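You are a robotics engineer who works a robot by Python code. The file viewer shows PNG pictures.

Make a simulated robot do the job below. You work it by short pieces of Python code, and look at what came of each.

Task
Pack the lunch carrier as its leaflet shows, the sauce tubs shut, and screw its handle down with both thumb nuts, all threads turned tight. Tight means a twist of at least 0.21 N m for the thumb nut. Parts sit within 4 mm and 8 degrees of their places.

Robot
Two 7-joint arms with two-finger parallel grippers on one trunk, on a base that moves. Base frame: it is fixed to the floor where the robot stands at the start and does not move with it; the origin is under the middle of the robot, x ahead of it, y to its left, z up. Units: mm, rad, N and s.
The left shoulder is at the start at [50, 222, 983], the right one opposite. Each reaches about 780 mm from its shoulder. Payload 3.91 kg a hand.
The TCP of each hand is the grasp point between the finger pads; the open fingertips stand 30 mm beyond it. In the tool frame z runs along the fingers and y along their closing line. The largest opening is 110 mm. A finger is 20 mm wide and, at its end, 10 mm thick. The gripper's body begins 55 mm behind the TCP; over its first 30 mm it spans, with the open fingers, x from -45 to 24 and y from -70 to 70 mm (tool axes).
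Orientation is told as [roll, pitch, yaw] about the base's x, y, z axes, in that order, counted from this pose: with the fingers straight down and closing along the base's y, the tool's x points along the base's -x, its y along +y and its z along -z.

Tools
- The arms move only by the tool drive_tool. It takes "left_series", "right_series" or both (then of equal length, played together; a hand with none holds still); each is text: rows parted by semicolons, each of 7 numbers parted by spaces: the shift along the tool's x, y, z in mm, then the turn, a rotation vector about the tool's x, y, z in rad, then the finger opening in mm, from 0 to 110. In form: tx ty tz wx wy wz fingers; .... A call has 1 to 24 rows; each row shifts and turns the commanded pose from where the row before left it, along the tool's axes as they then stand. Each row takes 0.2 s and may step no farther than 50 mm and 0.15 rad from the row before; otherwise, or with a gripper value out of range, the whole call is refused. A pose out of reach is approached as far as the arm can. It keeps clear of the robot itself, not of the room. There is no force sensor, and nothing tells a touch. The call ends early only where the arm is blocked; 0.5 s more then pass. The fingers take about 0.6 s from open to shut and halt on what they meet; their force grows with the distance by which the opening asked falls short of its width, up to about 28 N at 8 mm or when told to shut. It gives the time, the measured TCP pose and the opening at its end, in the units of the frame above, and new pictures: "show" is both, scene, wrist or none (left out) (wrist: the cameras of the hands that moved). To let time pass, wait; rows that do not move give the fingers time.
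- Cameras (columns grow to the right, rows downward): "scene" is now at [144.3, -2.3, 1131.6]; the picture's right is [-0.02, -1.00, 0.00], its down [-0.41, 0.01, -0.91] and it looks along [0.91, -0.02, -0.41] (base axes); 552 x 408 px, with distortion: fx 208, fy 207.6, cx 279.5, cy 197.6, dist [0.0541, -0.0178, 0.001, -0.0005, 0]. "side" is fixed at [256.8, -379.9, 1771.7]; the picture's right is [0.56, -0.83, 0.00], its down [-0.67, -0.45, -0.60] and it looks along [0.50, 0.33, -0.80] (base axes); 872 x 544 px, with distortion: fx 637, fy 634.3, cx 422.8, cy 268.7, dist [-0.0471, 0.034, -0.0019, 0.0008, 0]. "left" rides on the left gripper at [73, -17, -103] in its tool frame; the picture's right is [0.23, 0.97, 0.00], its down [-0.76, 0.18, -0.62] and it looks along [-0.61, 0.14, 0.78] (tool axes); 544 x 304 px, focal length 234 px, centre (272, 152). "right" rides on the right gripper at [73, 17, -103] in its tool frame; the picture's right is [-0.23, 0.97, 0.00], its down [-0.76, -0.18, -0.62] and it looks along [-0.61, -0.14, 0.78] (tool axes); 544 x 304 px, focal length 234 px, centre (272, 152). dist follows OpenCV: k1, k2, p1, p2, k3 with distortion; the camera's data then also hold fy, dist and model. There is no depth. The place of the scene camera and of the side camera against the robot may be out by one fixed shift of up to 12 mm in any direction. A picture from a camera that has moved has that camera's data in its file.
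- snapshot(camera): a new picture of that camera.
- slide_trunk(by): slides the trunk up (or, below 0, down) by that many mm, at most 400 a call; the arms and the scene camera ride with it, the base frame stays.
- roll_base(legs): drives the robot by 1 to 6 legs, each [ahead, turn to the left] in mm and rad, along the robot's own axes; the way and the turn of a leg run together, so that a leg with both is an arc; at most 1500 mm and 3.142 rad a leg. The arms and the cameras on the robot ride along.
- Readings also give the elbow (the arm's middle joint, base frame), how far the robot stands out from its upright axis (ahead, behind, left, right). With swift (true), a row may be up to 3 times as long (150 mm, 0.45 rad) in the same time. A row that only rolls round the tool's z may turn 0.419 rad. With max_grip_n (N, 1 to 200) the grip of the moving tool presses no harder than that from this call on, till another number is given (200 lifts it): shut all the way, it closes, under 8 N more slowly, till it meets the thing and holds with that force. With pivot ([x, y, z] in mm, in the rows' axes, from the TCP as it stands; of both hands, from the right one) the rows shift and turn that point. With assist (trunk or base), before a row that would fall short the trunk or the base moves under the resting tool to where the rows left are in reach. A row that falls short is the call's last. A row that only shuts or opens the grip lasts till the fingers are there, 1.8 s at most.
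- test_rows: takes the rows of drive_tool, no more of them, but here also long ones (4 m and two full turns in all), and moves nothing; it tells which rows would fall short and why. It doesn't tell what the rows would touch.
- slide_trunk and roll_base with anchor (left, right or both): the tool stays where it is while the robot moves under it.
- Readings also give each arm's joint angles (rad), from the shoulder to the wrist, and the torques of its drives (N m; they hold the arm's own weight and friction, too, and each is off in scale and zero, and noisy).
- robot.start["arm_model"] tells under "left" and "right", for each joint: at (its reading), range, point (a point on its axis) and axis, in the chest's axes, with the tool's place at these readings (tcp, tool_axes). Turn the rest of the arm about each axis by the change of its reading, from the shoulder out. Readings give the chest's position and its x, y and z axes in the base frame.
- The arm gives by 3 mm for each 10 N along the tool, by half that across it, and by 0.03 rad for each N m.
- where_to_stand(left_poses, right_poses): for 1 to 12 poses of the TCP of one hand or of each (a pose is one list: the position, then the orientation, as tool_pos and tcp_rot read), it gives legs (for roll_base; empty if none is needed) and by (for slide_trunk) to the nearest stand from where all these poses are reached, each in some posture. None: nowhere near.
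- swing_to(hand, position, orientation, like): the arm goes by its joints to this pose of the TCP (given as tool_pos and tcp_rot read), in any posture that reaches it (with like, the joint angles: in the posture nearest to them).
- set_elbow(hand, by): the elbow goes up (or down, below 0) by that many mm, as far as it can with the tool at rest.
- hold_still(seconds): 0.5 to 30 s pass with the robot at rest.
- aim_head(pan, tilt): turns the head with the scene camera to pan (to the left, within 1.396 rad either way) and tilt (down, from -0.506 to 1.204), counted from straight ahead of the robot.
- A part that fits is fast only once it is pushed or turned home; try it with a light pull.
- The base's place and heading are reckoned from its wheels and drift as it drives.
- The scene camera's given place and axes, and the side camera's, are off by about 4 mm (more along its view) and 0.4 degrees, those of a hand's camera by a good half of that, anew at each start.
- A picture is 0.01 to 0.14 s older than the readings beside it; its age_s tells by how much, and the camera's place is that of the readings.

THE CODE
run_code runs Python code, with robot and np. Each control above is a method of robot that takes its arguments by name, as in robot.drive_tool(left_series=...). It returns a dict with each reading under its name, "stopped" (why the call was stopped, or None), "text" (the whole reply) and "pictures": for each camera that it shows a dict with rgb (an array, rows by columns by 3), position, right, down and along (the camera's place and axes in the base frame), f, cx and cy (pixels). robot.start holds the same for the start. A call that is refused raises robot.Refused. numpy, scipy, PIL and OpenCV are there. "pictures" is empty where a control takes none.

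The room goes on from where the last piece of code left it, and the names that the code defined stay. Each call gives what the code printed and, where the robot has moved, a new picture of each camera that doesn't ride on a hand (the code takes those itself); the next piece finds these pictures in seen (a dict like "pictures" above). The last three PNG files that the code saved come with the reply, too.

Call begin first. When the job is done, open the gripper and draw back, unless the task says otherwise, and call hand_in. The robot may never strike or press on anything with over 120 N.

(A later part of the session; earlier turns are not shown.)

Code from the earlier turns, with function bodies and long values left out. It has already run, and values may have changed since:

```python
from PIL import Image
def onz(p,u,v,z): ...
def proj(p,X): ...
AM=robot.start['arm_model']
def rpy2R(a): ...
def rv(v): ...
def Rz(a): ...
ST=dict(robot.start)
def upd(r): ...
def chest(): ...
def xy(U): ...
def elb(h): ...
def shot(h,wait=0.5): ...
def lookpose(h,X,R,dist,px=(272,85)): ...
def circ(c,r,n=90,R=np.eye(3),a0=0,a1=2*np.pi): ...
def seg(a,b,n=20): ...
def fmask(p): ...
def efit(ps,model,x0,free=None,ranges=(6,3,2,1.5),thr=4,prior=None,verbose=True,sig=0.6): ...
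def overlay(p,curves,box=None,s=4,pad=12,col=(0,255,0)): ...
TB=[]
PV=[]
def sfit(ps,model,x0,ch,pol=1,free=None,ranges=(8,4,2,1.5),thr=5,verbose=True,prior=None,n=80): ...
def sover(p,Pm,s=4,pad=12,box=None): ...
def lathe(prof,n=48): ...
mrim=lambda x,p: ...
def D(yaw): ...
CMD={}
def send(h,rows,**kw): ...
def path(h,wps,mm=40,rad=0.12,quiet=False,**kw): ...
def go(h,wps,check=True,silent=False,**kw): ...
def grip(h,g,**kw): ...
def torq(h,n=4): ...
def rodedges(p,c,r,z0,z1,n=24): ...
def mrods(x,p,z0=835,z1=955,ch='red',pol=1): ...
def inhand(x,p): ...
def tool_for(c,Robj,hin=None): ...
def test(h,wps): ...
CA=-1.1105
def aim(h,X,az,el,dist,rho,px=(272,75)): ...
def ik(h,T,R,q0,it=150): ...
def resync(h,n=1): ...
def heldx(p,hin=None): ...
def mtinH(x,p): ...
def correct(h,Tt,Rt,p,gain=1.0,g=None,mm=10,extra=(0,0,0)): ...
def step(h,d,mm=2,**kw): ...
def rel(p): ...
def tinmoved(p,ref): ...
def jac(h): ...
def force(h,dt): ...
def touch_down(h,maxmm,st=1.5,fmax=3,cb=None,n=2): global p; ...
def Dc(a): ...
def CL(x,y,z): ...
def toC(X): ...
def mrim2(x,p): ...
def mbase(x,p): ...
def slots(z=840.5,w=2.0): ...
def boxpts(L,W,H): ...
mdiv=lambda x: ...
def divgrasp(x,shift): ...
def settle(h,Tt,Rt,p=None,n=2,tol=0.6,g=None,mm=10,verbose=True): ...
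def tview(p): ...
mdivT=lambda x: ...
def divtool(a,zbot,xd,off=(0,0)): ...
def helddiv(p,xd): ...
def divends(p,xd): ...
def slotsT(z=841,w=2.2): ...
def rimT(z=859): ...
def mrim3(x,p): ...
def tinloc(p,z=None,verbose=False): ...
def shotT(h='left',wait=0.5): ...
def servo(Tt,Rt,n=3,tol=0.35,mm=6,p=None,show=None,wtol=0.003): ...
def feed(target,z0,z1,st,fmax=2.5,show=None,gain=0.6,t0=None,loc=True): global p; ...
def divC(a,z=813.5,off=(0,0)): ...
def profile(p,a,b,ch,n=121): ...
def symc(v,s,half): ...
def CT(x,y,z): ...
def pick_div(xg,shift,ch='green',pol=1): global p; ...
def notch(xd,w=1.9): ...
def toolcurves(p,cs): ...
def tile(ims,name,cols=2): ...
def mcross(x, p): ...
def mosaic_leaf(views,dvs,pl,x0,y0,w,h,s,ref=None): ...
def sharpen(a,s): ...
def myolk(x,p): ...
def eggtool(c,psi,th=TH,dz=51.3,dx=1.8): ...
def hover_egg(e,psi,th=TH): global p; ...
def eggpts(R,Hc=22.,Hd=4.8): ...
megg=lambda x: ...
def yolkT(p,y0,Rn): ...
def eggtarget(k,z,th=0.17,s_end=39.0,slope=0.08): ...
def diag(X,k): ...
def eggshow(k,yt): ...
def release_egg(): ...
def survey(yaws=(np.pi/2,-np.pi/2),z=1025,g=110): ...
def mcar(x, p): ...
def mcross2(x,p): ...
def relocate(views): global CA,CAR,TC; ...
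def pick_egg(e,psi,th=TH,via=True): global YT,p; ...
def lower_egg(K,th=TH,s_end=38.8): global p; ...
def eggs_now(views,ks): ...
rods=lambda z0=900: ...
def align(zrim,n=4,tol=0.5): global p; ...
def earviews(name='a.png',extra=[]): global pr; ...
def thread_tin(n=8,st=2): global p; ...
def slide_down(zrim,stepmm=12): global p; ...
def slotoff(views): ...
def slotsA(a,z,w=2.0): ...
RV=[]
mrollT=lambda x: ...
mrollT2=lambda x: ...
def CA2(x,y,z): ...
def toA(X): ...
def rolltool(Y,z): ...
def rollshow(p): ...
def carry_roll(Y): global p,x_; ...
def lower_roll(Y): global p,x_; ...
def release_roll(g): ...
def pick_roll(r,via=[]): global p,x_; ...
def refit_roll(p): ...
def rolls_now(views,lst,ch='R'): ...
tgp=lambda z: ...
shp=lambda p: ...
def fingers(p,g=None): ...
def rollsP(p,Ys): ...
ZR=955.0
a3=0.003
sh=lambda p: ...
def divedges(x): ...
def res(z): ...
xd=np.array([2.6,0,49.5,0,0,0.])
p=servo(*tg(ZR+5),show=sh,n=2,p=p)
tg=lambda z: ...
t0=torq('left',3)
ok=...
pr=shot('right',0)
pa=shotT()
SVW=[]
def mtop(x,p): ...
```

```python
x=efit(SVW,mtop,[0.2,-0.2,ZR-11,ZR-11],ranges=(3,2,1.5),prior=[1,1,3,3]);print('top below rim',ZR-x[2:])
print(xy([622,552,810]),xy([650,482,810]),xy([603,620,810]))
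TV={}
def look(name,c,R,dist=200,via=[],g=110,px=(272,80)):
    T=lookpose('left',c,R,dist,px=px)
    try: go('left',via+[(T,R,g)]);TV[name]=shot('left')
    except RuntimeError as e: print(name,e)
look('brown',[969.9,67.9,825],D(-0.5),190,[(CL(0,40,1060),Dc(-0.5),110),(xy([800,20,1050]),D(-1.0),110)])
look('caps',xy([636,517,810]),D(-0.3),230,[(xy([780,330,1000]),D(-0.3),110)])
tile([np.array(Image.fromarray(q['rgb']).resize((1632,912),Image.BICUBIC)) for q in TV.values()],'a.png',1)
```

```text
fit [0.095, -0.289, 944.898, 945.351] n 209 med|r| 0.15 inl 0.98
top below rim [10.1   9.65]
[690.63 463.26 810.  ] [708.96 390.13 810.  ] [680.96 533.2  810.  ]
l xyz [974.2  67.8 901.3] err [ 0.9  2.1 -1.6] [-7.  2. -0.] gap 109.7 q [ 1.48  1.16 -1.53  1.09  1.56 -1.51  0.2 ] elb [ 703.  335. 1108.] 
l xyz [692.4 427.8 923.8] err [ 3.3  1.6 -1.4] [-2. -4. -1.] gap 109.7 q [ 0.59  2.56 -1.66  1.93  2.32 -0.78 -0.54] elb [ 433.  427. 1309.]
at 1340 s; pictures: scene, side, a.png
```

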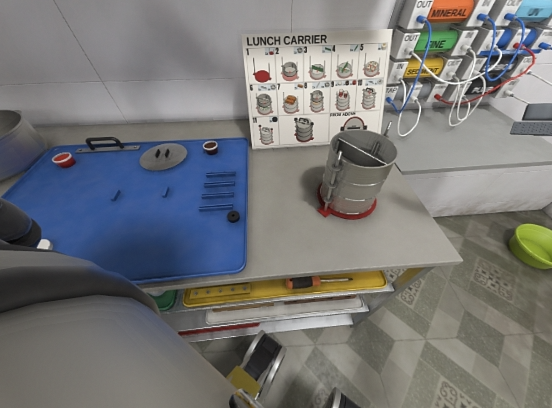

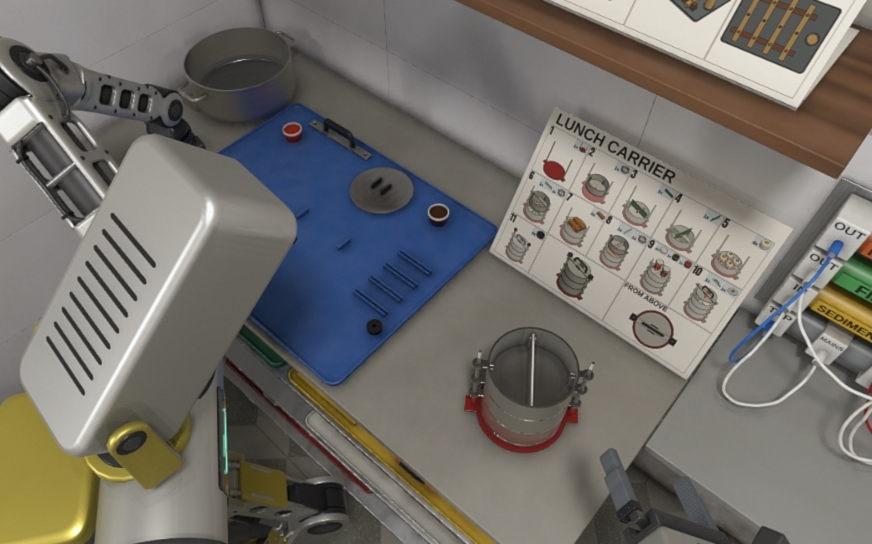

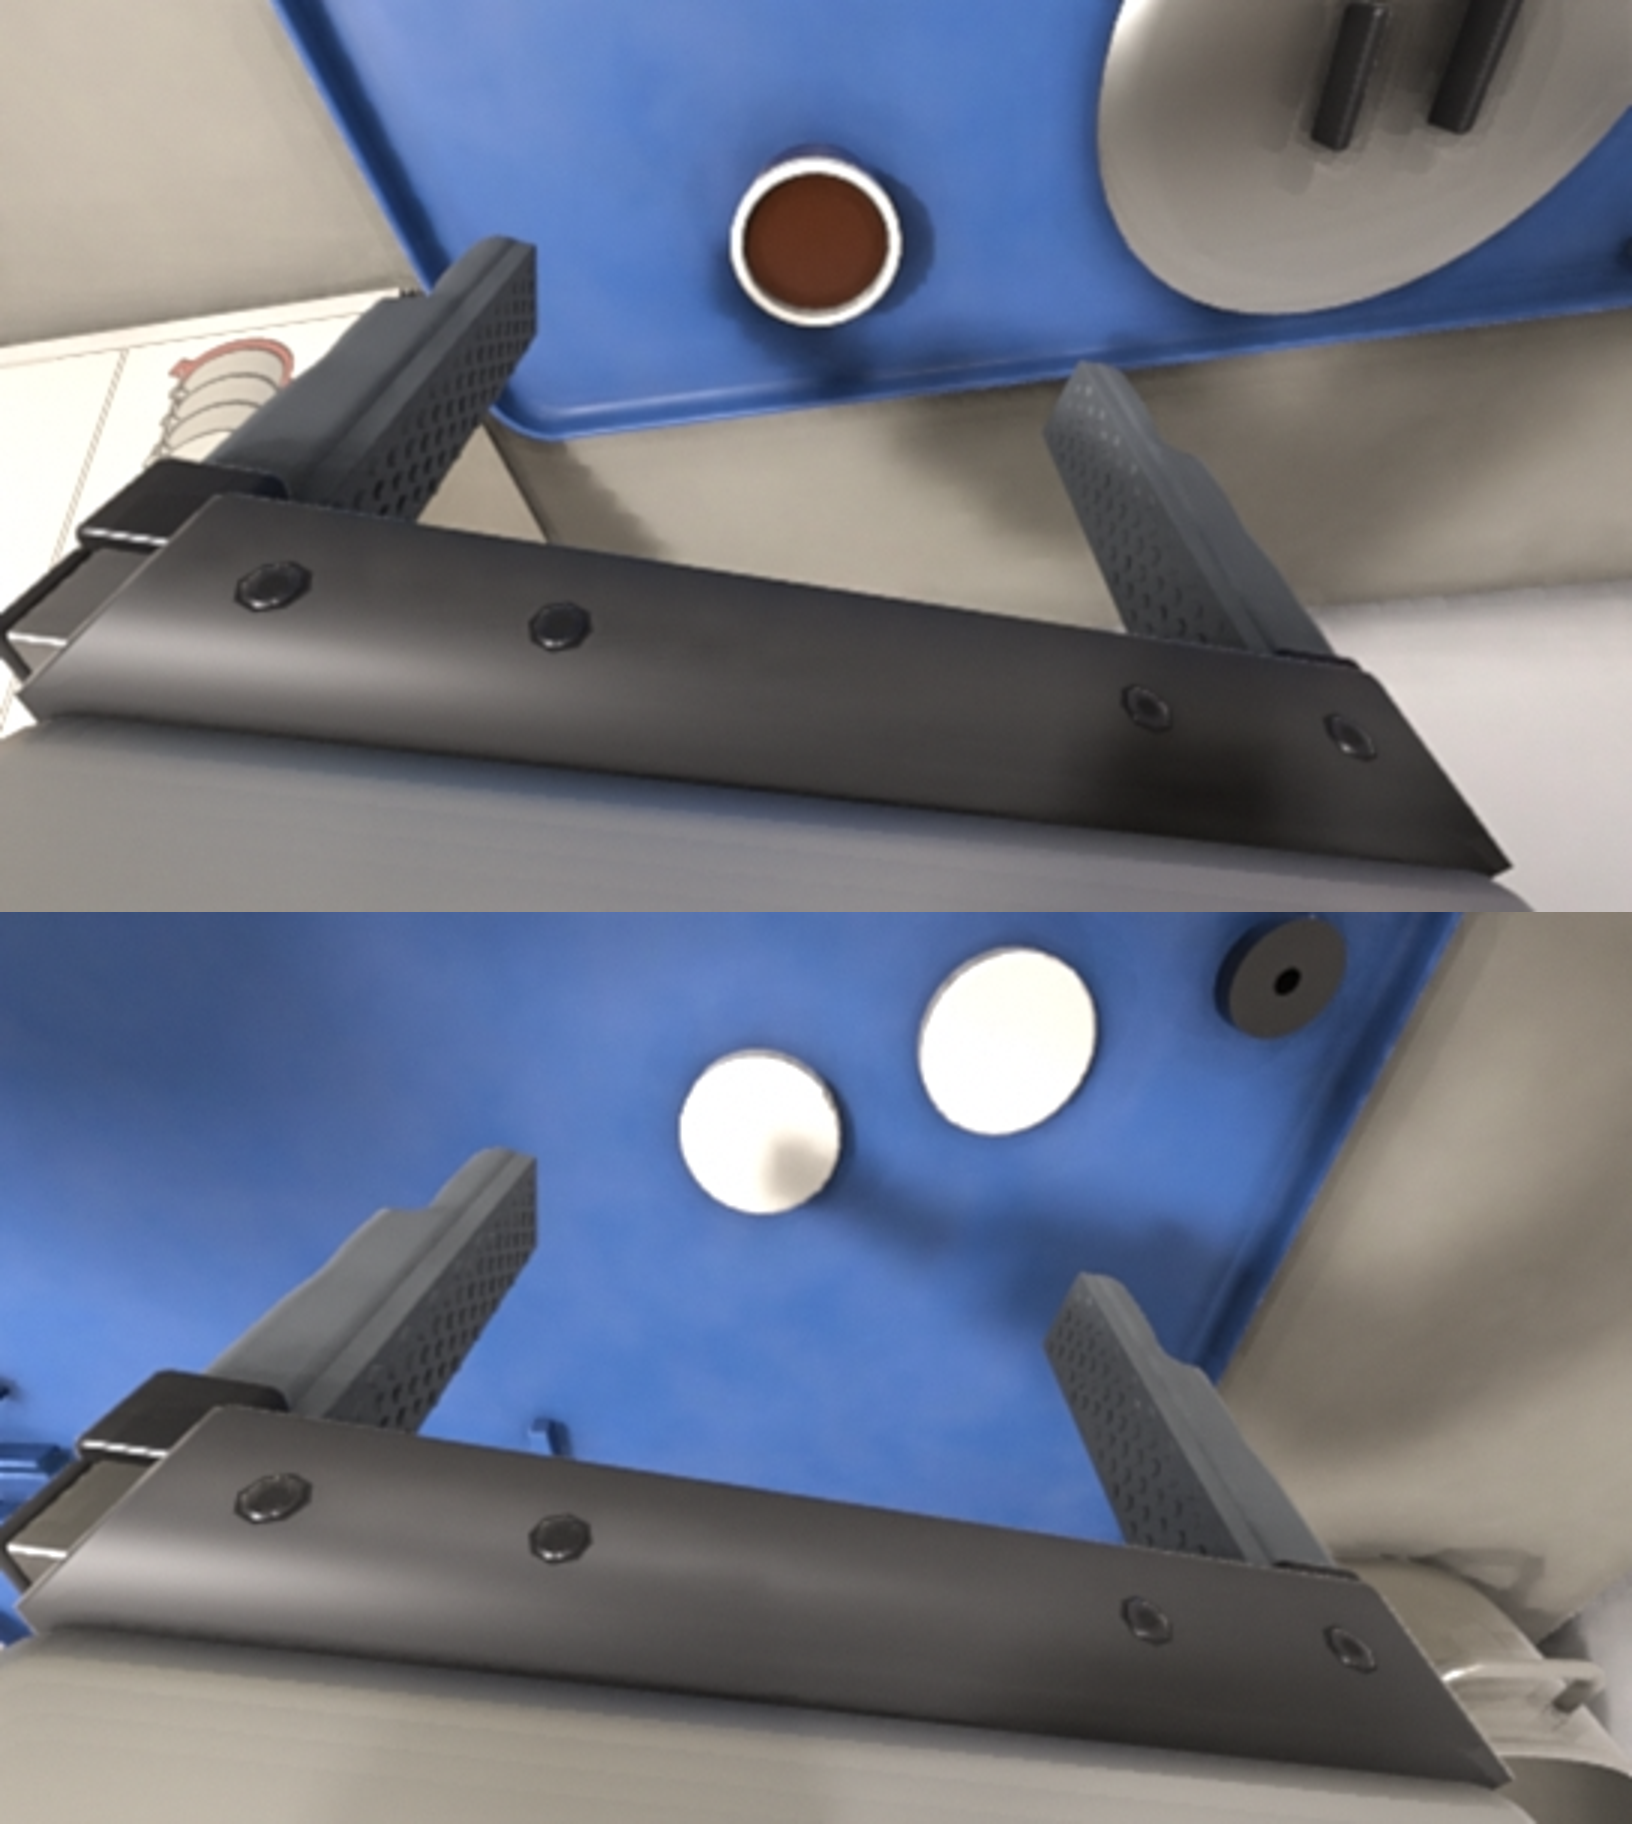

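```python
q=TV['caps'];c1=onz(q,760/3,(1132-912)/3,812);c2=onz(q,1008/3,(1042-912)/3,812);n1=onz(q,1287/3,(981-912)/3,817.5);print(c1,c2,n1)
print(ST['left_joint angles'],chest()[0])
mid=(c1+c2)/2
for nm,R in(('capsA',rpy2R([0,-0.6,0.9])),('capsB',rpy2R([0,-0.5,1.3])),('capsC',rpy2R([0,-0.7,0.3]))):
    T=lookpose('left',mid,R,210,px=(272,80));print(nm,T,test('left',[(T,R,110)]))
```

```text
[694.06 411.49 812.  ] [673.78 484.13 812.  ] [662.65 553.98 817.5 ]
[0.588, 2.56, -1.655, 1.927, 2.321, -0.777, -0.534] [ 268.9   15.8 1112.5]
capsA [650.01 401.91 889.96] left hand would fall short: row 1, 2 (row 1: joint 2, 5 at its end (1 is at the shoulder); short by 20.0 mm and 0.471 rad; another posture of the arm reaches the last pose; with assist the robot looks for a place from which the rows are in reach)
capsB [672.72 400.1  895.26] left hand would fall short: row 1, 2 (row 1: joint 2, 5 at its end (1 is at the shoulder); short by 11.0 mm and 0.419 rad; another posture of the arm reaches the last pose; with assist the robot looks for a place from which the rows are in reach)
capsC [622.86 426.86 883.88] left hand would fall short: row 1 (row 1: joint 2, 5 at its end (1 is at the shoulder); short by 67.0 mm and 0.785 rad; another posture of the arm reaches the last pose; with assist the robot looks for a place from which the rows are in reach)
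at 1340 s; pictures: scene, side
```

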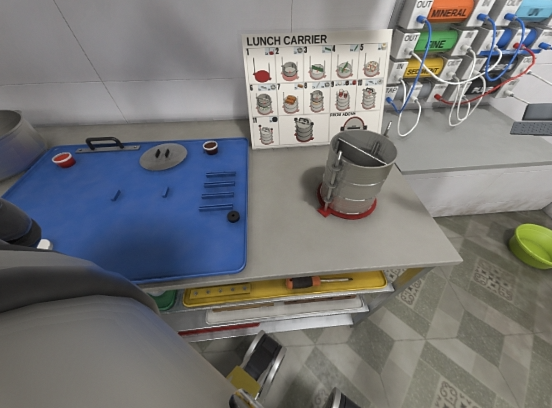

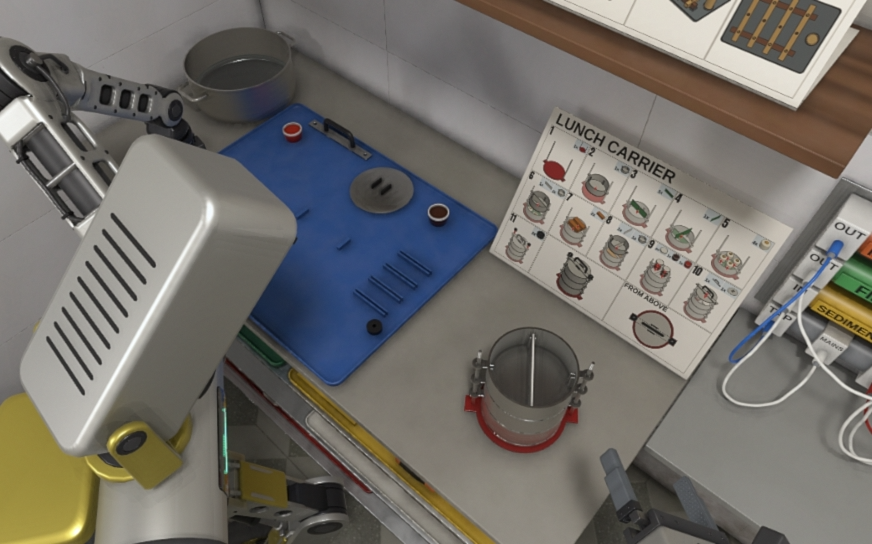

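```python
print(np.array(AM['left']['range']))
for nm,c in(('c1',c1),('c2',c2),('n1',n1)):
    for yaw in(-1.2,-0.3,0.6):
        print(nm,yaw,test('left',[(np.r_[c[:2],900],D(yaw),70),(np.r_[c[:2],835.5],D(yaw),70)])[:150])
mcap=lambda x:lathe([(x[3]-0.3,0),(x[3],0.3),(x[3],x[4]-x[5]),(x[3]-0.3*x[5],x[4]-0.3*x[5]),(x[3]-x[5],x[4])],72)+x[:3]
def vis(views,c,m=25):
    o=[]
    for q in views:
        u=proj(q,c)[0];H,W=q['rgb'].shape[:2]
        if (c-q['position'])@q['along']>50 and m<u[0]<W-m and m<u[1]<H-m and fmask(q)[int(u[1]),int(u[0])]>0: o.append(q)
    return o
for c in(c1,c2):
    vs=vis([TV['caps']]+PV+TB,c,12);print(len(vs),[round(np.linalg.norm(q['position']-c)) for q in vs])
vs=vis(PV+TB+RV,mid,12)
tile([overlay(q,[circ(c1,24.5,30),circ(c2,24.5,30)],s=5) for q in vs],'a.png',3)
```

```text
[[-1.15  2.97]
 [-0.4   2.57]
 [-2.57  2.57]
 [ 0.03  2.51]
 [-2.86  2.86]
 [-2.01  2.01]
 [-3.    3.  ]]
c1 -1.2 every row is in reach
c1 -0.3 every row is in reach
c1 0.6 every row is in reach
c2 -1.2 every row is in reach
c2 -0.3 every row is in reach
c2 0.6 every row is in reach
n1 -1.2 every row is in reach
n1 -0.3 every row is in reach
n1 0.6 every row is in reach
5 [226, 314, 346, 341, 328]
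5 [225, 397, 358, 400, 360]
at 1340 s; pictures: scene, side, a.png
```

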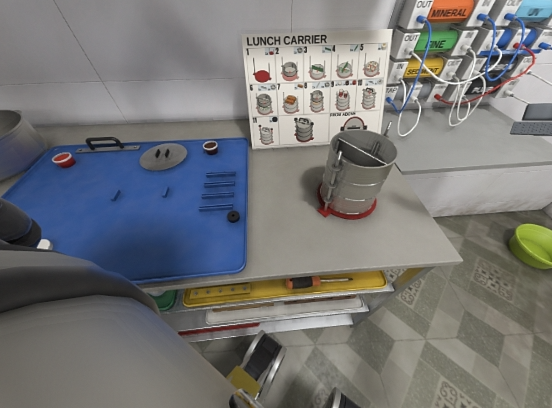

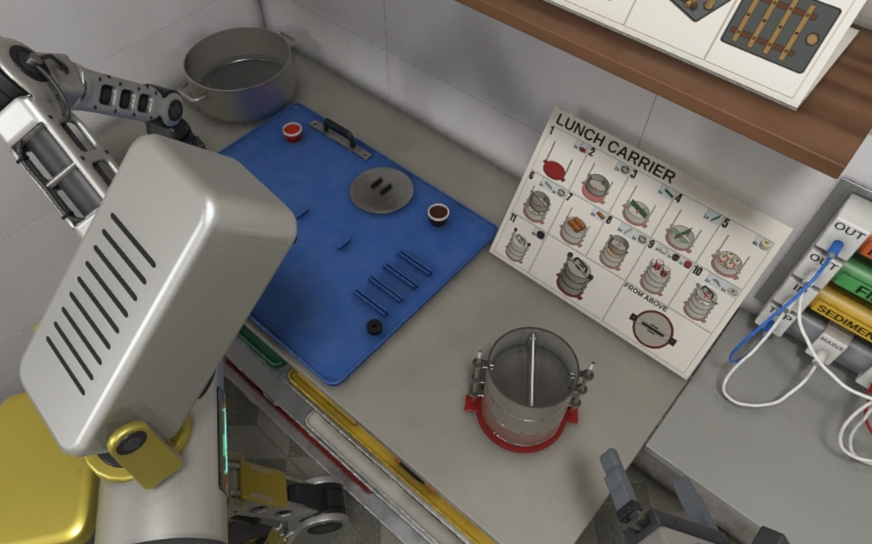

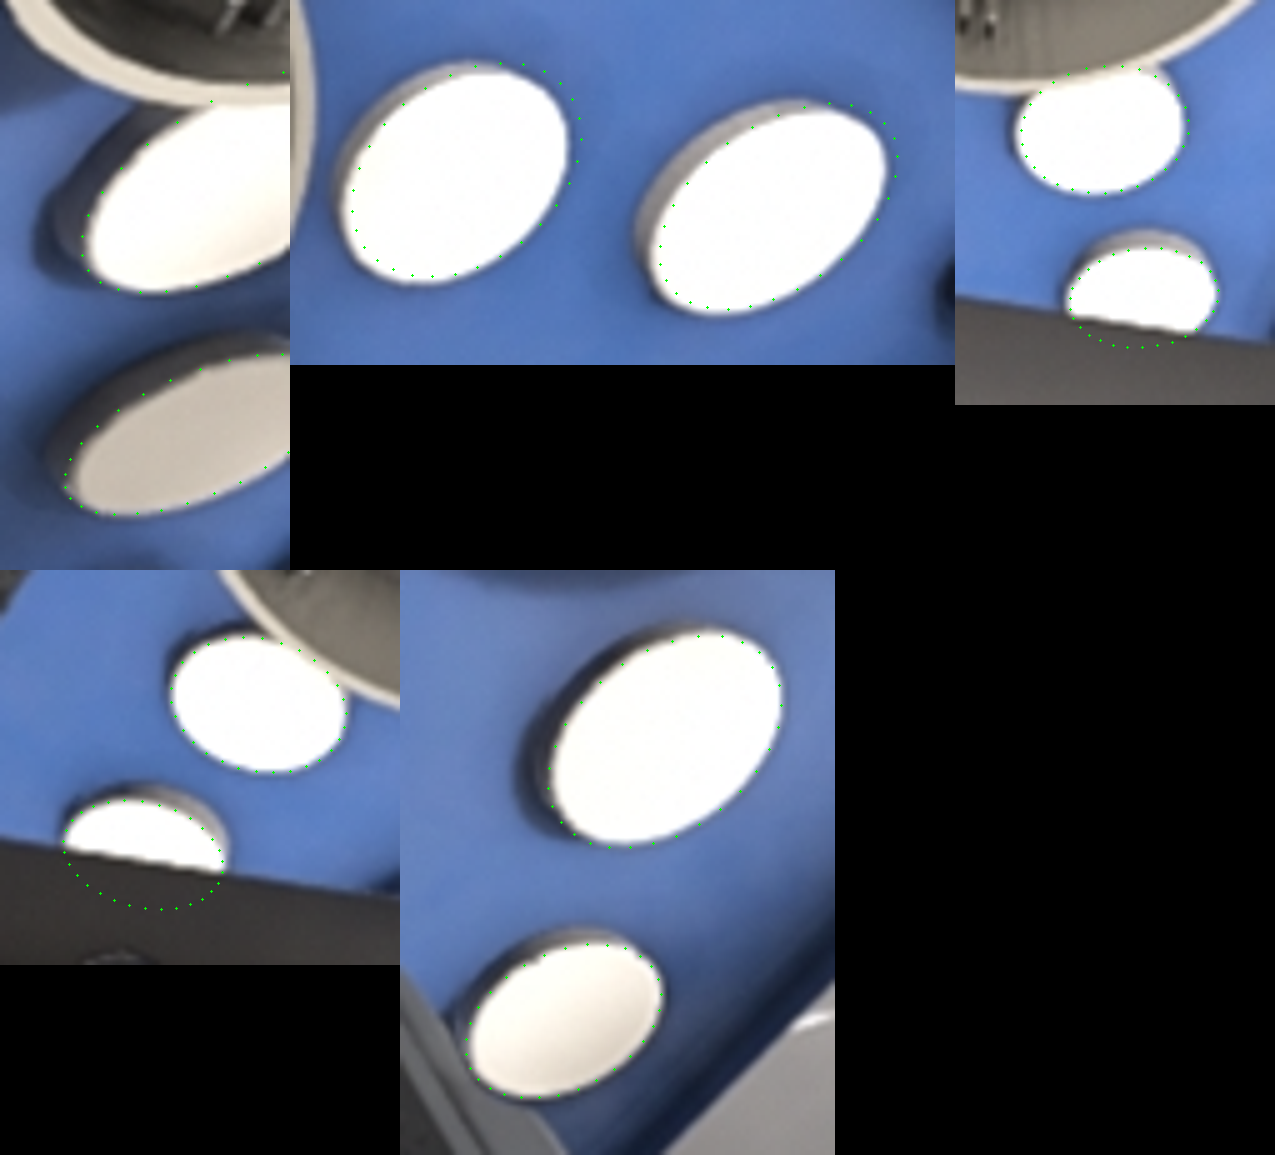

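```python
mtopc=lambda x,p:[(*circ(x[:3],x[3],72),'R',1)]
go('left',[(np.r_[c1[:2],900],D(-0.3),66),(np.r_[c1[:2],870],D(-0.3),66,15)]);p=shot('left');TV['c1']=p
vs1=[TV['caps'],p,RV[0]]+vis(PV+TB,c1,12)[:1]
xc1=efit([TV['caps'],p],mtopc,[*c1,24.5],ranges=(4,2,1.5),prior=[5,5,3,3])
xs1=sfit([TV['caps'],p],mcap,[*xc1[:2],804.5,24.5,xc1[2]-804.5,0.5],'R',1,free=[0,1,3,4],ranges=(3,2,1.5))
xc2=efit([TV['caps'],p],mtopc,[*c2,24.5],ranges=(4,2,1.5),prior=[5,5,3,3])
vb=[TV['brown']]+vis(PV+TB,np.array([969.9,67.9,830]),20);print([round(np.linalg.norm(q['position']-[969.9,67.9,830])) for q in vb])
xb=efit(vb,mrim,[969.9,67.9,830,21.5,18.5],ranges=(3,2,1.5))
tile([overlay(p,mtopc(xc1,p),s=8),sover(p,mcap(xs1),s=8)]+[overlay(q,mrim(xb,q),s=8,pad=16) for q in vb[:4]],'a.png',3)
```

```text
l xyz [696.9 411.  870.3] err [ 2.8 -0.5  0.3] [-0.  3. -1.] gap 65.5 q [ 0.56  2.41 -1.71  1.94  2.25 -0.61 -0.43] elb [ 471.  441. 1285.] 
fit [695.811, 410.743, 813.153, 24.06] n 142 med|r| 0.14 inl 0.95
sfit [695.916, 410.731, 804.5, 24.024, 9.048, 0.5] n 150 med|r| 0.12 inl 0.96
fit [675.327, 483.41, 812.714, 24.092] n 148 med|r| 0.13 inl 0.96
[184, 290, 252, 230, 263]
fit [970.102, 67.822, 829.735, 21.516, 18.263] n 538 med|r| 0.24 inl 0.82
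tile scaled 0.9157509157509157
at 1342 s; pictures: scene, side, a.png
```

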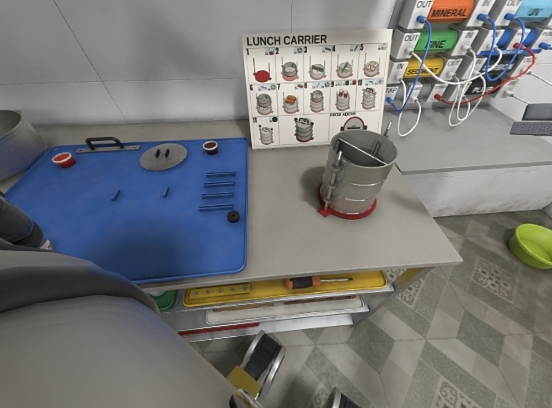

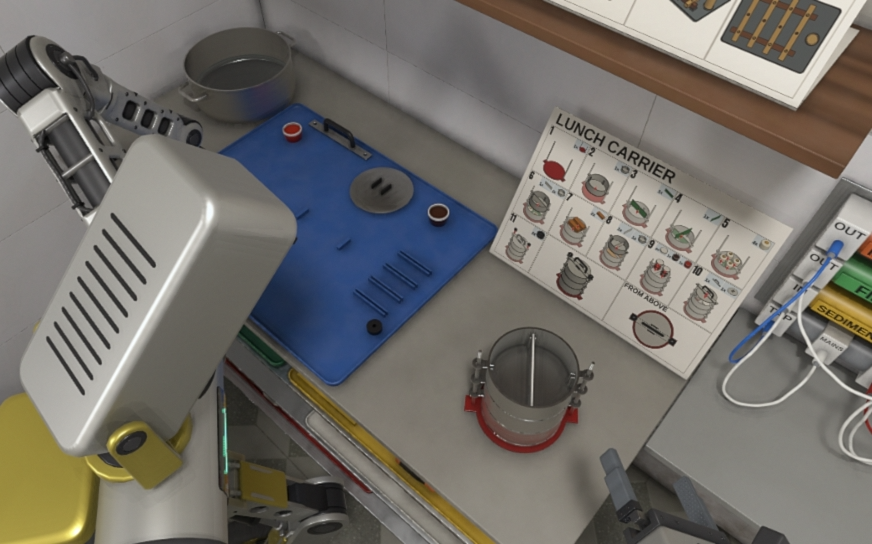

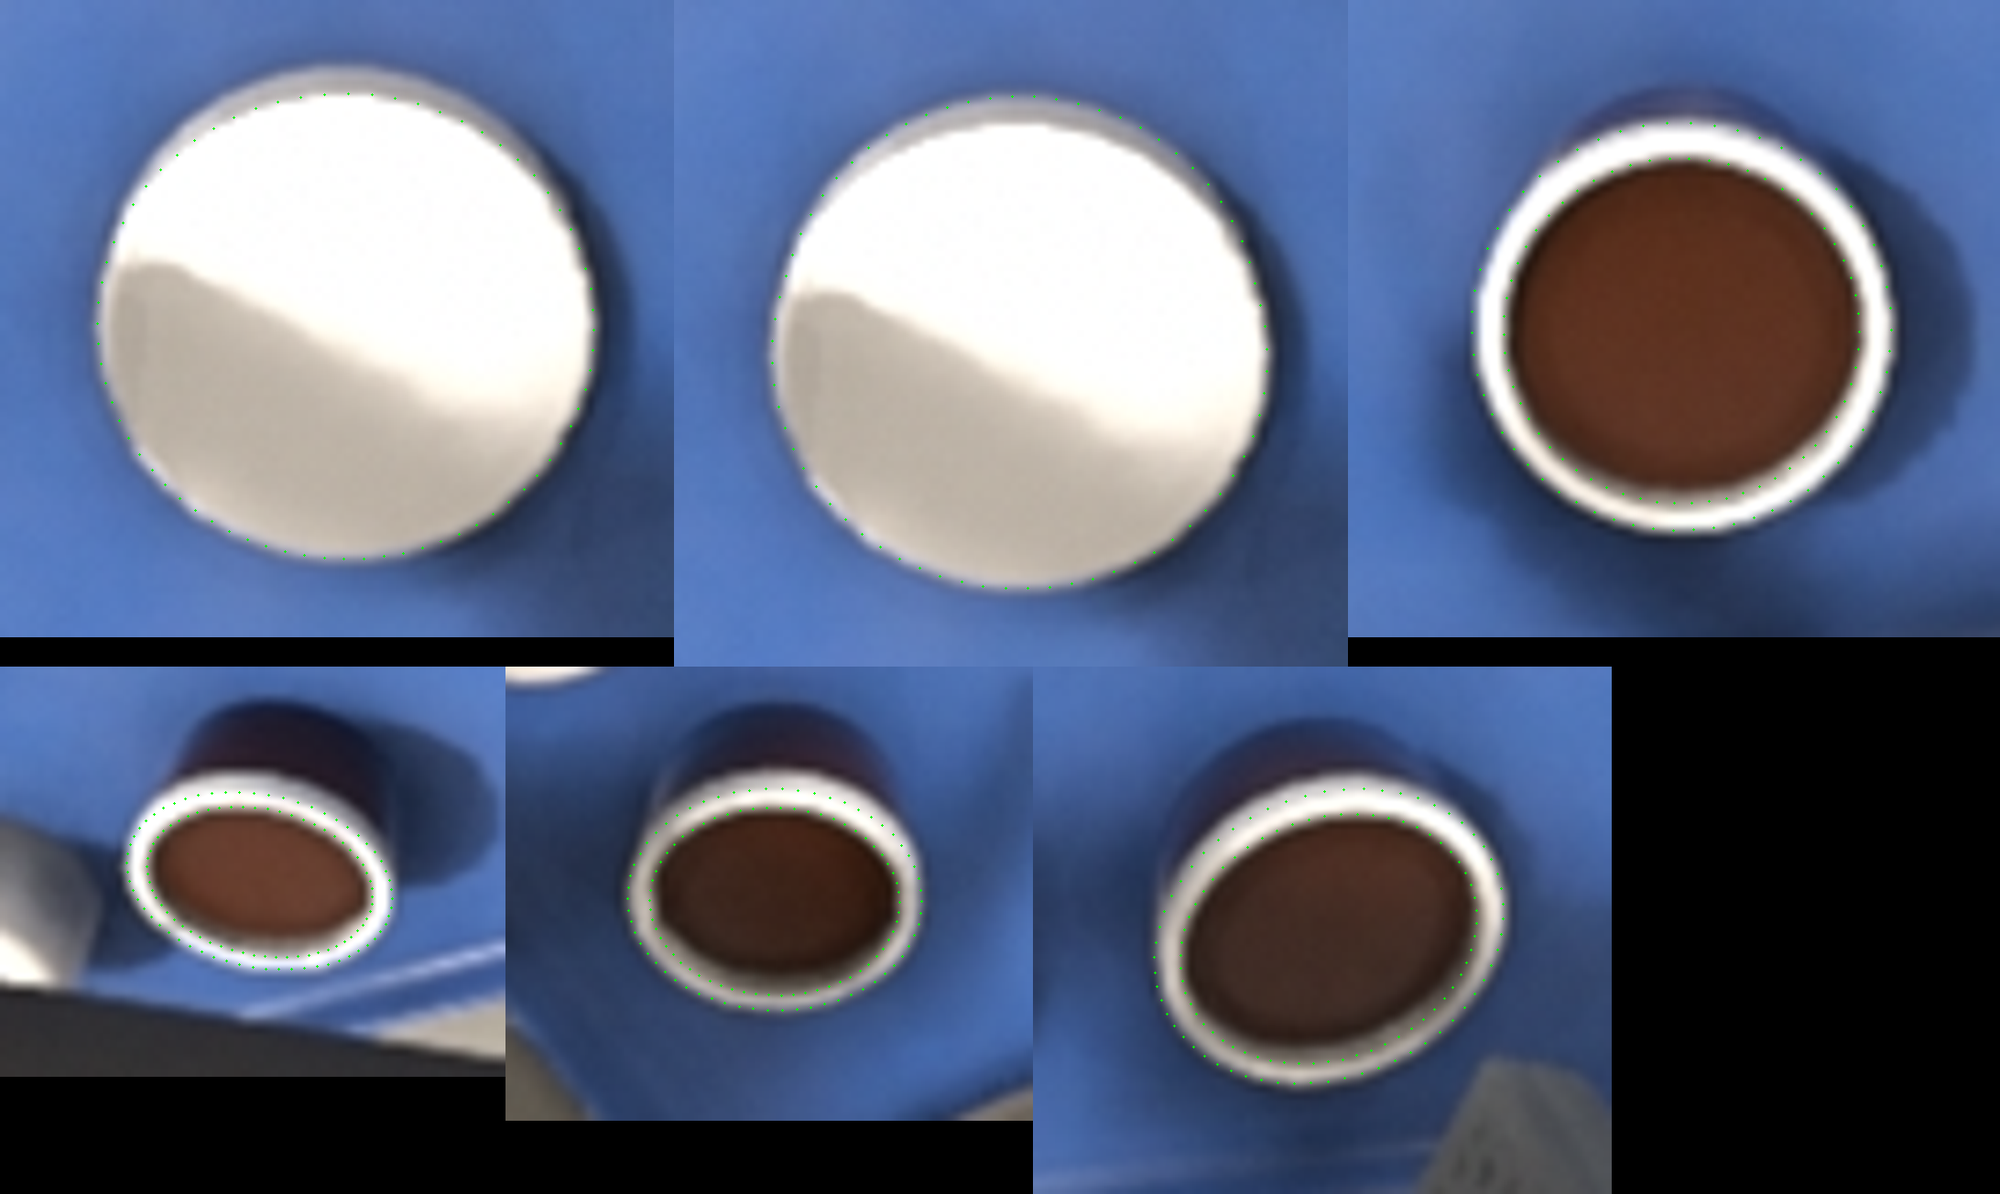

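```python
def mtub(x,p):
    """x: cx,cy,ztop,Rout,Rin,band height"""
    c=np.array(x[:3]);d=p['position']-c;a=np.arctan2(d[1],d[0])
    return [(*circ(c,x[3],40,a0=a+1.6,a1=a+2*np.pi-1.6),'G',1),(*circ(c-[0,0,x[5]],x[3],36,a0=a-1.25,a1=a+1.25),'G',1),(*circ(c,x[4],36,a0=a-1.3,a1=a+1.3),'G',-1)]
xb=efit(vb,mtub,[*xb[:3],21.3,18.3,3],ranges=(3,2,1.5))
for q in vb: efit([q],mtub,xb,free=[0,1],ranges=(2,1.5))
mcapT=lambda x:(mcap([0,0,0,x[6],x[7],0.5])*[1,1,-1])@rv(x[3:6]).T+x[:3]   # x[:3]: middle of the skirt's lower edge in the tool frame
def pick_cap(xc,yaw,f=12):
    global p,xk
    R=D(yaw);p=shot('left');y=sfit([p],mcap,[xc[0],xc[1],804.5,24.03,8.9,0.5],'R',1,free=[0,1],ranges=(5,3,2,1.5))
    p=settle('left',np.r_[y[:2],842],R,p,n=1)
    for i in range(3):
        y=sfit([p],mcap,y,'R',1,free=[0,1,2],ranges=(3,2,1.5),prior=[2,2,0.7,1,1,1]);l=p['R'].T@(y[:3]-p['T']);print('in tool',l)
        if abs(l[0])<0.5 and abs(l[1])<0.8 and abs(l[2]-31.3)<0.6 or i==2: break
        correct('left',y[:3]+[0,0,31.3],R,p,gain=1 if i==0 else 0.7,mm=3);p=shot('left')
    grip('left',0,max_grip_n=f)
    for i in range(2): upd(robot.hold_still(seconds=0.7));print(ST['left_finger_gap'])
    step('left',[0,0,10],mm=3);step('left',[0,0,25],mm=10);p=shot('left')
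    xk=sfit([tview(p)],mcapT,[l[0],0,l[2],0,0,0,24.03,8.9],'R',1,free=[0,1,2],ranges=(3,2,1.5),prior=[2,0.5,1,1,1,1,1,1])
    return sover(tview(p),mcapT(xk),s=6,pad=25)
im=pick_cap(xc1,-0.3);tile([im]+[overlay(q,mtub(xb,q),s=8,pad=16) for q in vb[:3]],'a.png',2)
```

```text
fit [970.231, 67.853, 830.294, 21.03, 18.616, 4.995] n 546 med|r| 0.21 inl 0.86
fit [970.474, 67.965, 830.294, 21.03, 18.616, 4.995] n 112 med|r| 0.11 inl 0.96
fit [970.003, 67.629, 830.294, 21.03, 18.616, 4.995] n 108 med|r| 0.12 inl 0.95
fit [969.977, 67.806, 830.294, 21.03, 18.616, 4.995] n 110 med|r| 0.01 inl 0.99
fit [970.307, 68.151, 830.294, 21.03, 18.616, 4.995] n 112 med|r| 0.12 inl 0.96
fit [969.985, 67.076, 830.294, 21.03, 18.616, 4.995] n 108 med|r| 0.13 inl 0.98
sfit [695.894, 410.846, 804.5, 24.03, 8.9, 0.5] n 77 med|r| 0.11 inl 0.99
settled, lacks [ 0.5   0.05 -0.99] [ 1.8  4.2 -0.2]
sfit [695.73, 410.543, 805.407, 24.03, 8.9, 0.5] n 82 med|r| 0.13 inl 0.95
in tool [-0.22 -0.13 37.58]
sfit [696.162, 410.846, 804.856, 24.03, 8.9, 0.5] n 80 med|r| 0.13 inl 0.93
in tool [ 0.34 -0.33 30.83]
gap 47.1 
46.7
46.7
sfit [0.519, -0.076, 30.345, 0.0, 0.0, 0.0, 24.03, 8.9] n 59 med|r| 0.12 inl 0.98
at 1351 s; pictures: scene, side, a.png
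```

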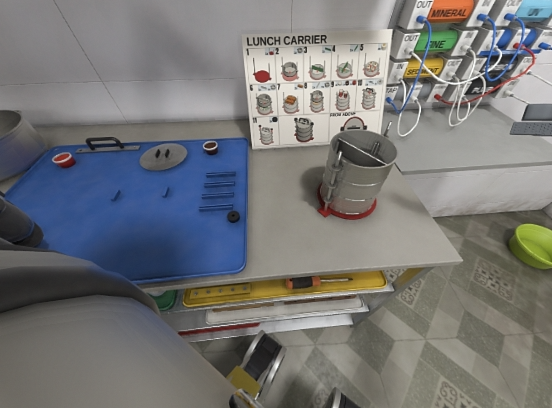

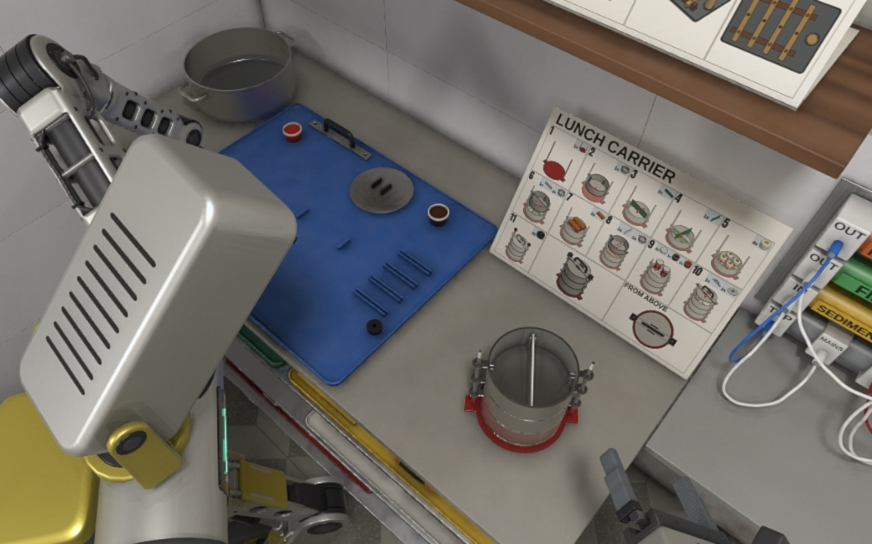

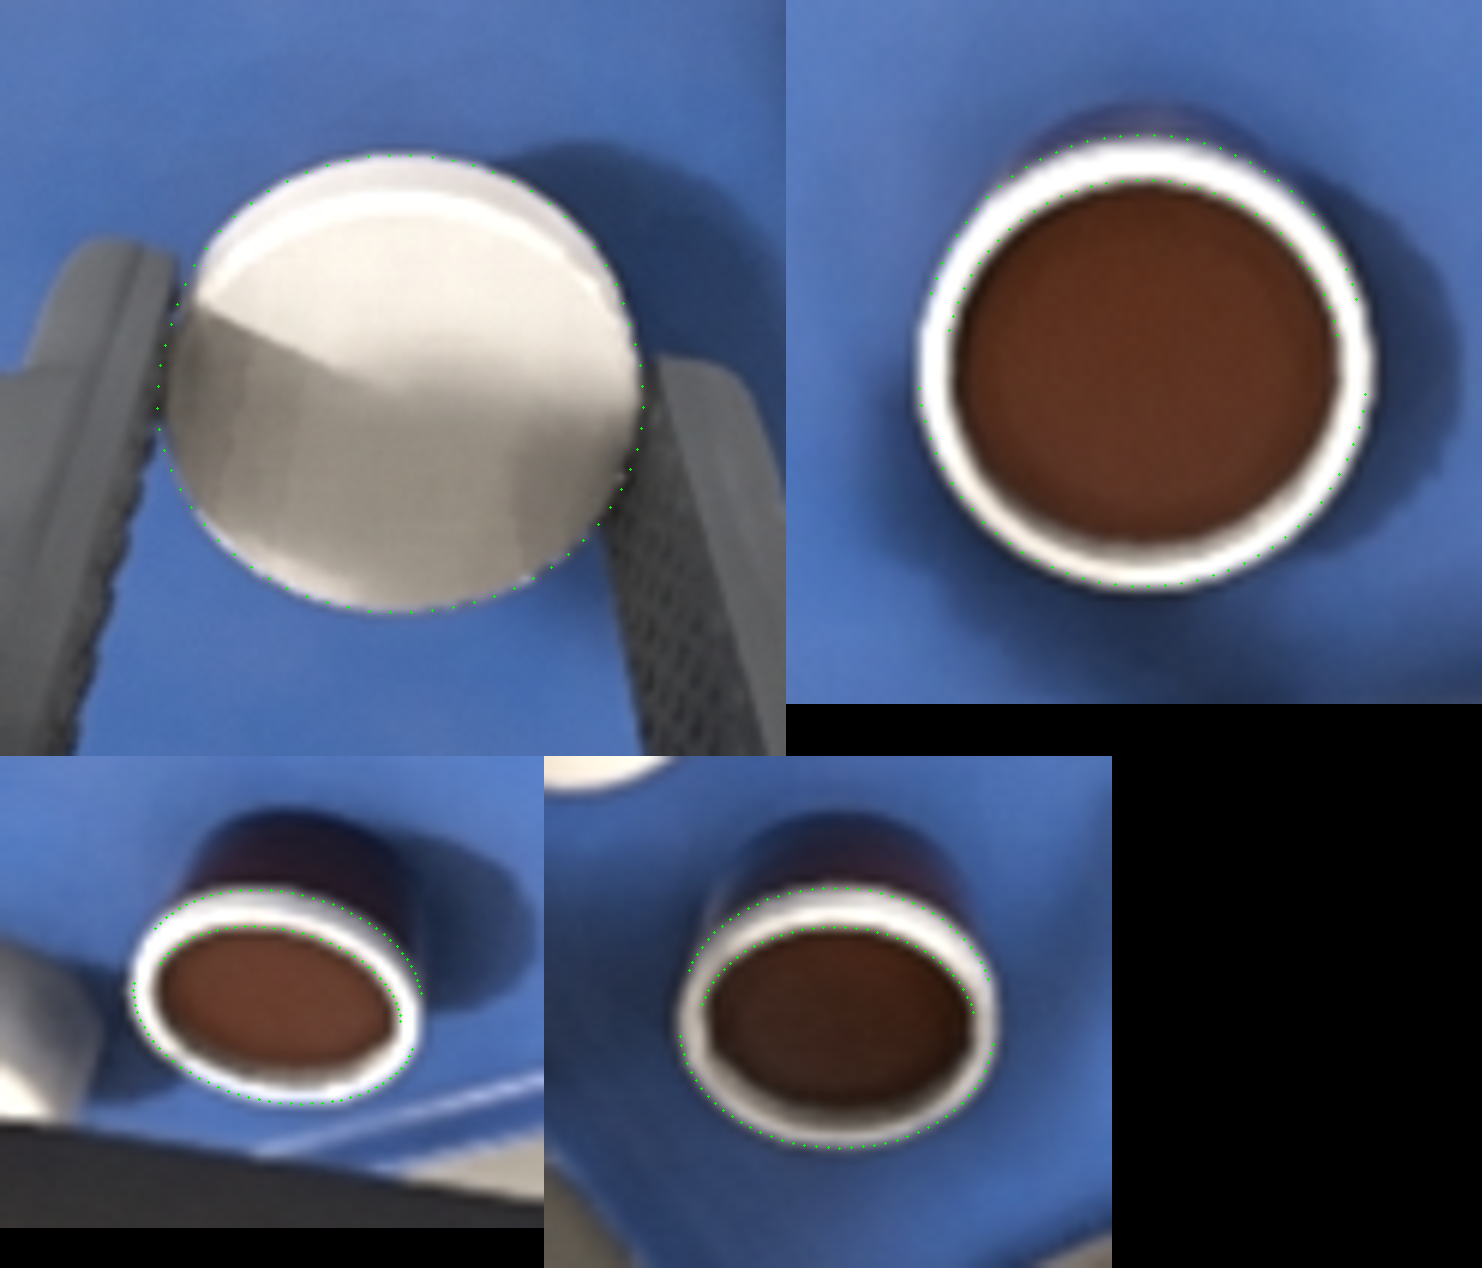

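```python
from scipy.spatial import ConvexHull
def outside(p,X,Pm,m=2.0):
    h=ConvexHull(proj(p,Pm)).equations;return (proj(p,X)@h[:,:2].T+h[:,2]).max(1)>m
def tubfit(p,x0,free=[0,1],held=True,rng=(3,2,1.5),prior=None):
    Pm=mcapT(xk)@p['R'].T+p['T'];ks=[outside(p,c[0],Pm,3.5) if held else np.ones(len(c[0]),bool) for c in mtub(x0,p)]
    m=lambda x,p:[(c[0][k],c[1][k],c[2],c[3]) for c,k in zip(mtub(x,p),ks)]
    x=efit([p],m,x0,free=free,ranges=rng,verbose=False,prior=prior);return x,m(x,p),sum(k.sum() for k in ks)
def captool(c,z,yaw): R=D(yaw);return np.r_[c[:2],z]-R@[xk[0],0,xk[2]],R
def capoff(p,x): return p['R'].T@(p['T']+p['R']@[xk[0],0,xk[2]]-x[:3])*[1,1,-1]
def hover_cap(x0,yaw,via):
    global p
    T,R=captool(x0,x0[2]+45,yaw)
    go('left',via+[(T+[0,0,30]+25*-R[:,0],R,None,25),(T+[0,0,-25]+45*-R[:,0],R,None,15)]);resync('left');p=shot('left',0)
    x,m,n=tubfit(p,x0,[0,1,2],prior=[5,5,1,1,1,1],rng=(5,3,2,1.5));print('tub',x[:3],n);ims=[overlay(p,m,s=6,pad=30)]
    x[2]=0.5*(x[2]+x0[2])
    for z in(22,22,14,14,14):
        T,R=captool(x,x[2]+z,yaw);correct('left',T,R,p,gain=0.9,mm=8);p=shot('left');x,m,n=tubfit(p,x);o=capoff(p,x);print('tub',x[:3],n,'cap off',o,'tilt',(p['R'][:2,2]*1000).round(1))
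        if z==14 and abs(o[:2]).max()<0.35 and abs(o[2]-14)<1: break
    tile(ims+[overlay(p,m,box=(215,10,335,140),s=7)],'a.png',2);return x
xk[0]=0.45;xk[2]=30.5
xt=hover_cap(xb,-0.5,[(np.r_[CMD['left'][0][:2],930],None,None,20),([820,300,950],D(-0.4),None,25)])
```

```text
Traceback (most recent call last):
  File "code128", line 21, in <module>
    xt=hover_cap(xb,-0.5,[(np.r_[CMD['left'][0][:2],930],None,None,20),([820,300,950],D(-0.4),None,25)])
  File "code128", line 13, in hover_cap
    go('left',via+[(T+[0,0,30]+25*-R[:,0],R,None,25),(T+[0,0,-25]+45*-R[:,0],R,None,15)]);resync('left');p=shot('left',0)
    ~~^^^^^^^^^^^^^^^^^^^^^^^^^^^^^^^^^^^^^^^^^^^^^^^^^^^^^^^^^^^^^^^^^^^^^^^^^^^^^^^^^^^
  File "code35", line 30, in go
    if not t.startswith('every'): raise RuntimeError('NOT MOVED: '+t)
                                  ^^^^^^^^^^^^^^^^^^^^^^^^^^^^^^^^^^^
RuntimeError: NOT MOVED: left hand would fall short: row 4 (row 4: joint 1, 5 at its end (1 is at the shoulder); short by 13.0 mm and 0.0 rad; another posture of the arm reaches the last pose; with assist the robot looks for a place from which the rows are in reach)
at 1351 s; pictures: scene, side
```

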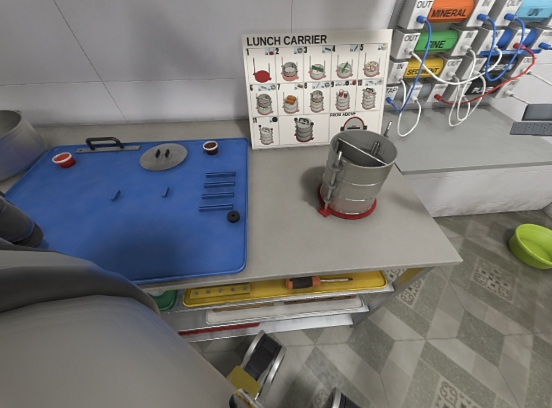

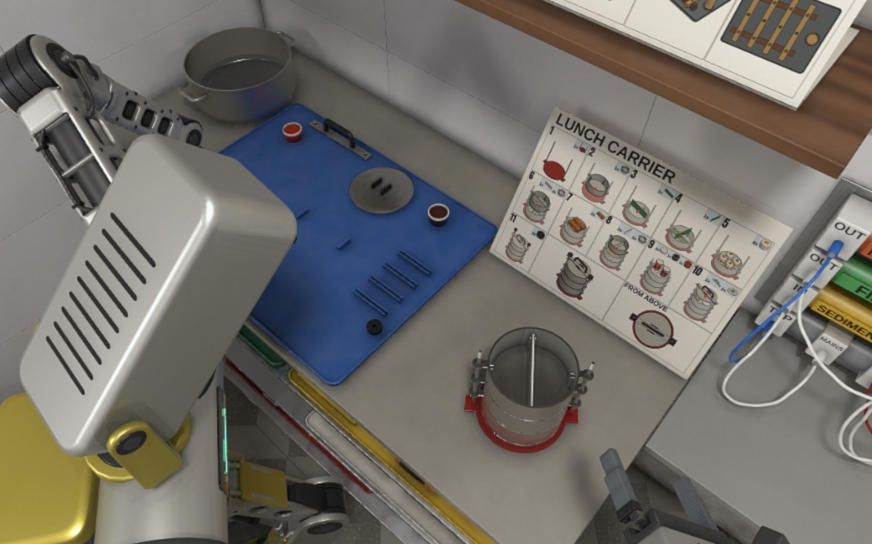

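```python
go('left',[(np.r_[CMD['left'][0][:2],930],None,None,20),([820,300,950],D(-0.4),None,25)])
def elbow_to(z):
    r=upd(robot.set_elbow(hand='left',by=float(z-elb('left')[2])));print(r['stopped'],ST['left_joint angles'],elb('left').round());resync('left')
elbow_to(1120)
xt=hover_cap(xb,-0.5,[])
```

```text
l xyz [822.3 301.  949.2] err [ 2.3  1.  -0.8] [-1.  0. -5.] gap 46.7 q [ 0.27  2.33 -1.04  1.79  2.32 -0.93 -0.2 ] elb [ 536.  410. 1302.] 
None [1.531, 2.058, -1.473, 1.794, 1.604, -1.627, 0.101] [ 496.  493. 1120.]
l xyz [1010.9   44.4  880.3] err [ 0.8 -1.7 -0.5] [ 3.  2. -0.] gap 46.7 q [ 1.38  0.94 -1.38  0.72  1.46 -1.52  0.04] elb [ 727.  275. 1090.] 
tub [970.34  67.2  830.75] 112
tub [969.81  67.99 830.52] 59 cap off [-3.81 -0.57 21.98] tilt [1.1 1.5]
tub [970.54  67.61 830.52] 48 cap off [-0.1  -0.11 22.14] tilt [-0.1  1. ]
tub [969.76  68.29 830.52] 17 cap off [-0.1  -0.18 14.5 ] tilt [-0.9  2.4]
at 1365 s; pictures: scene, side, a.png
```

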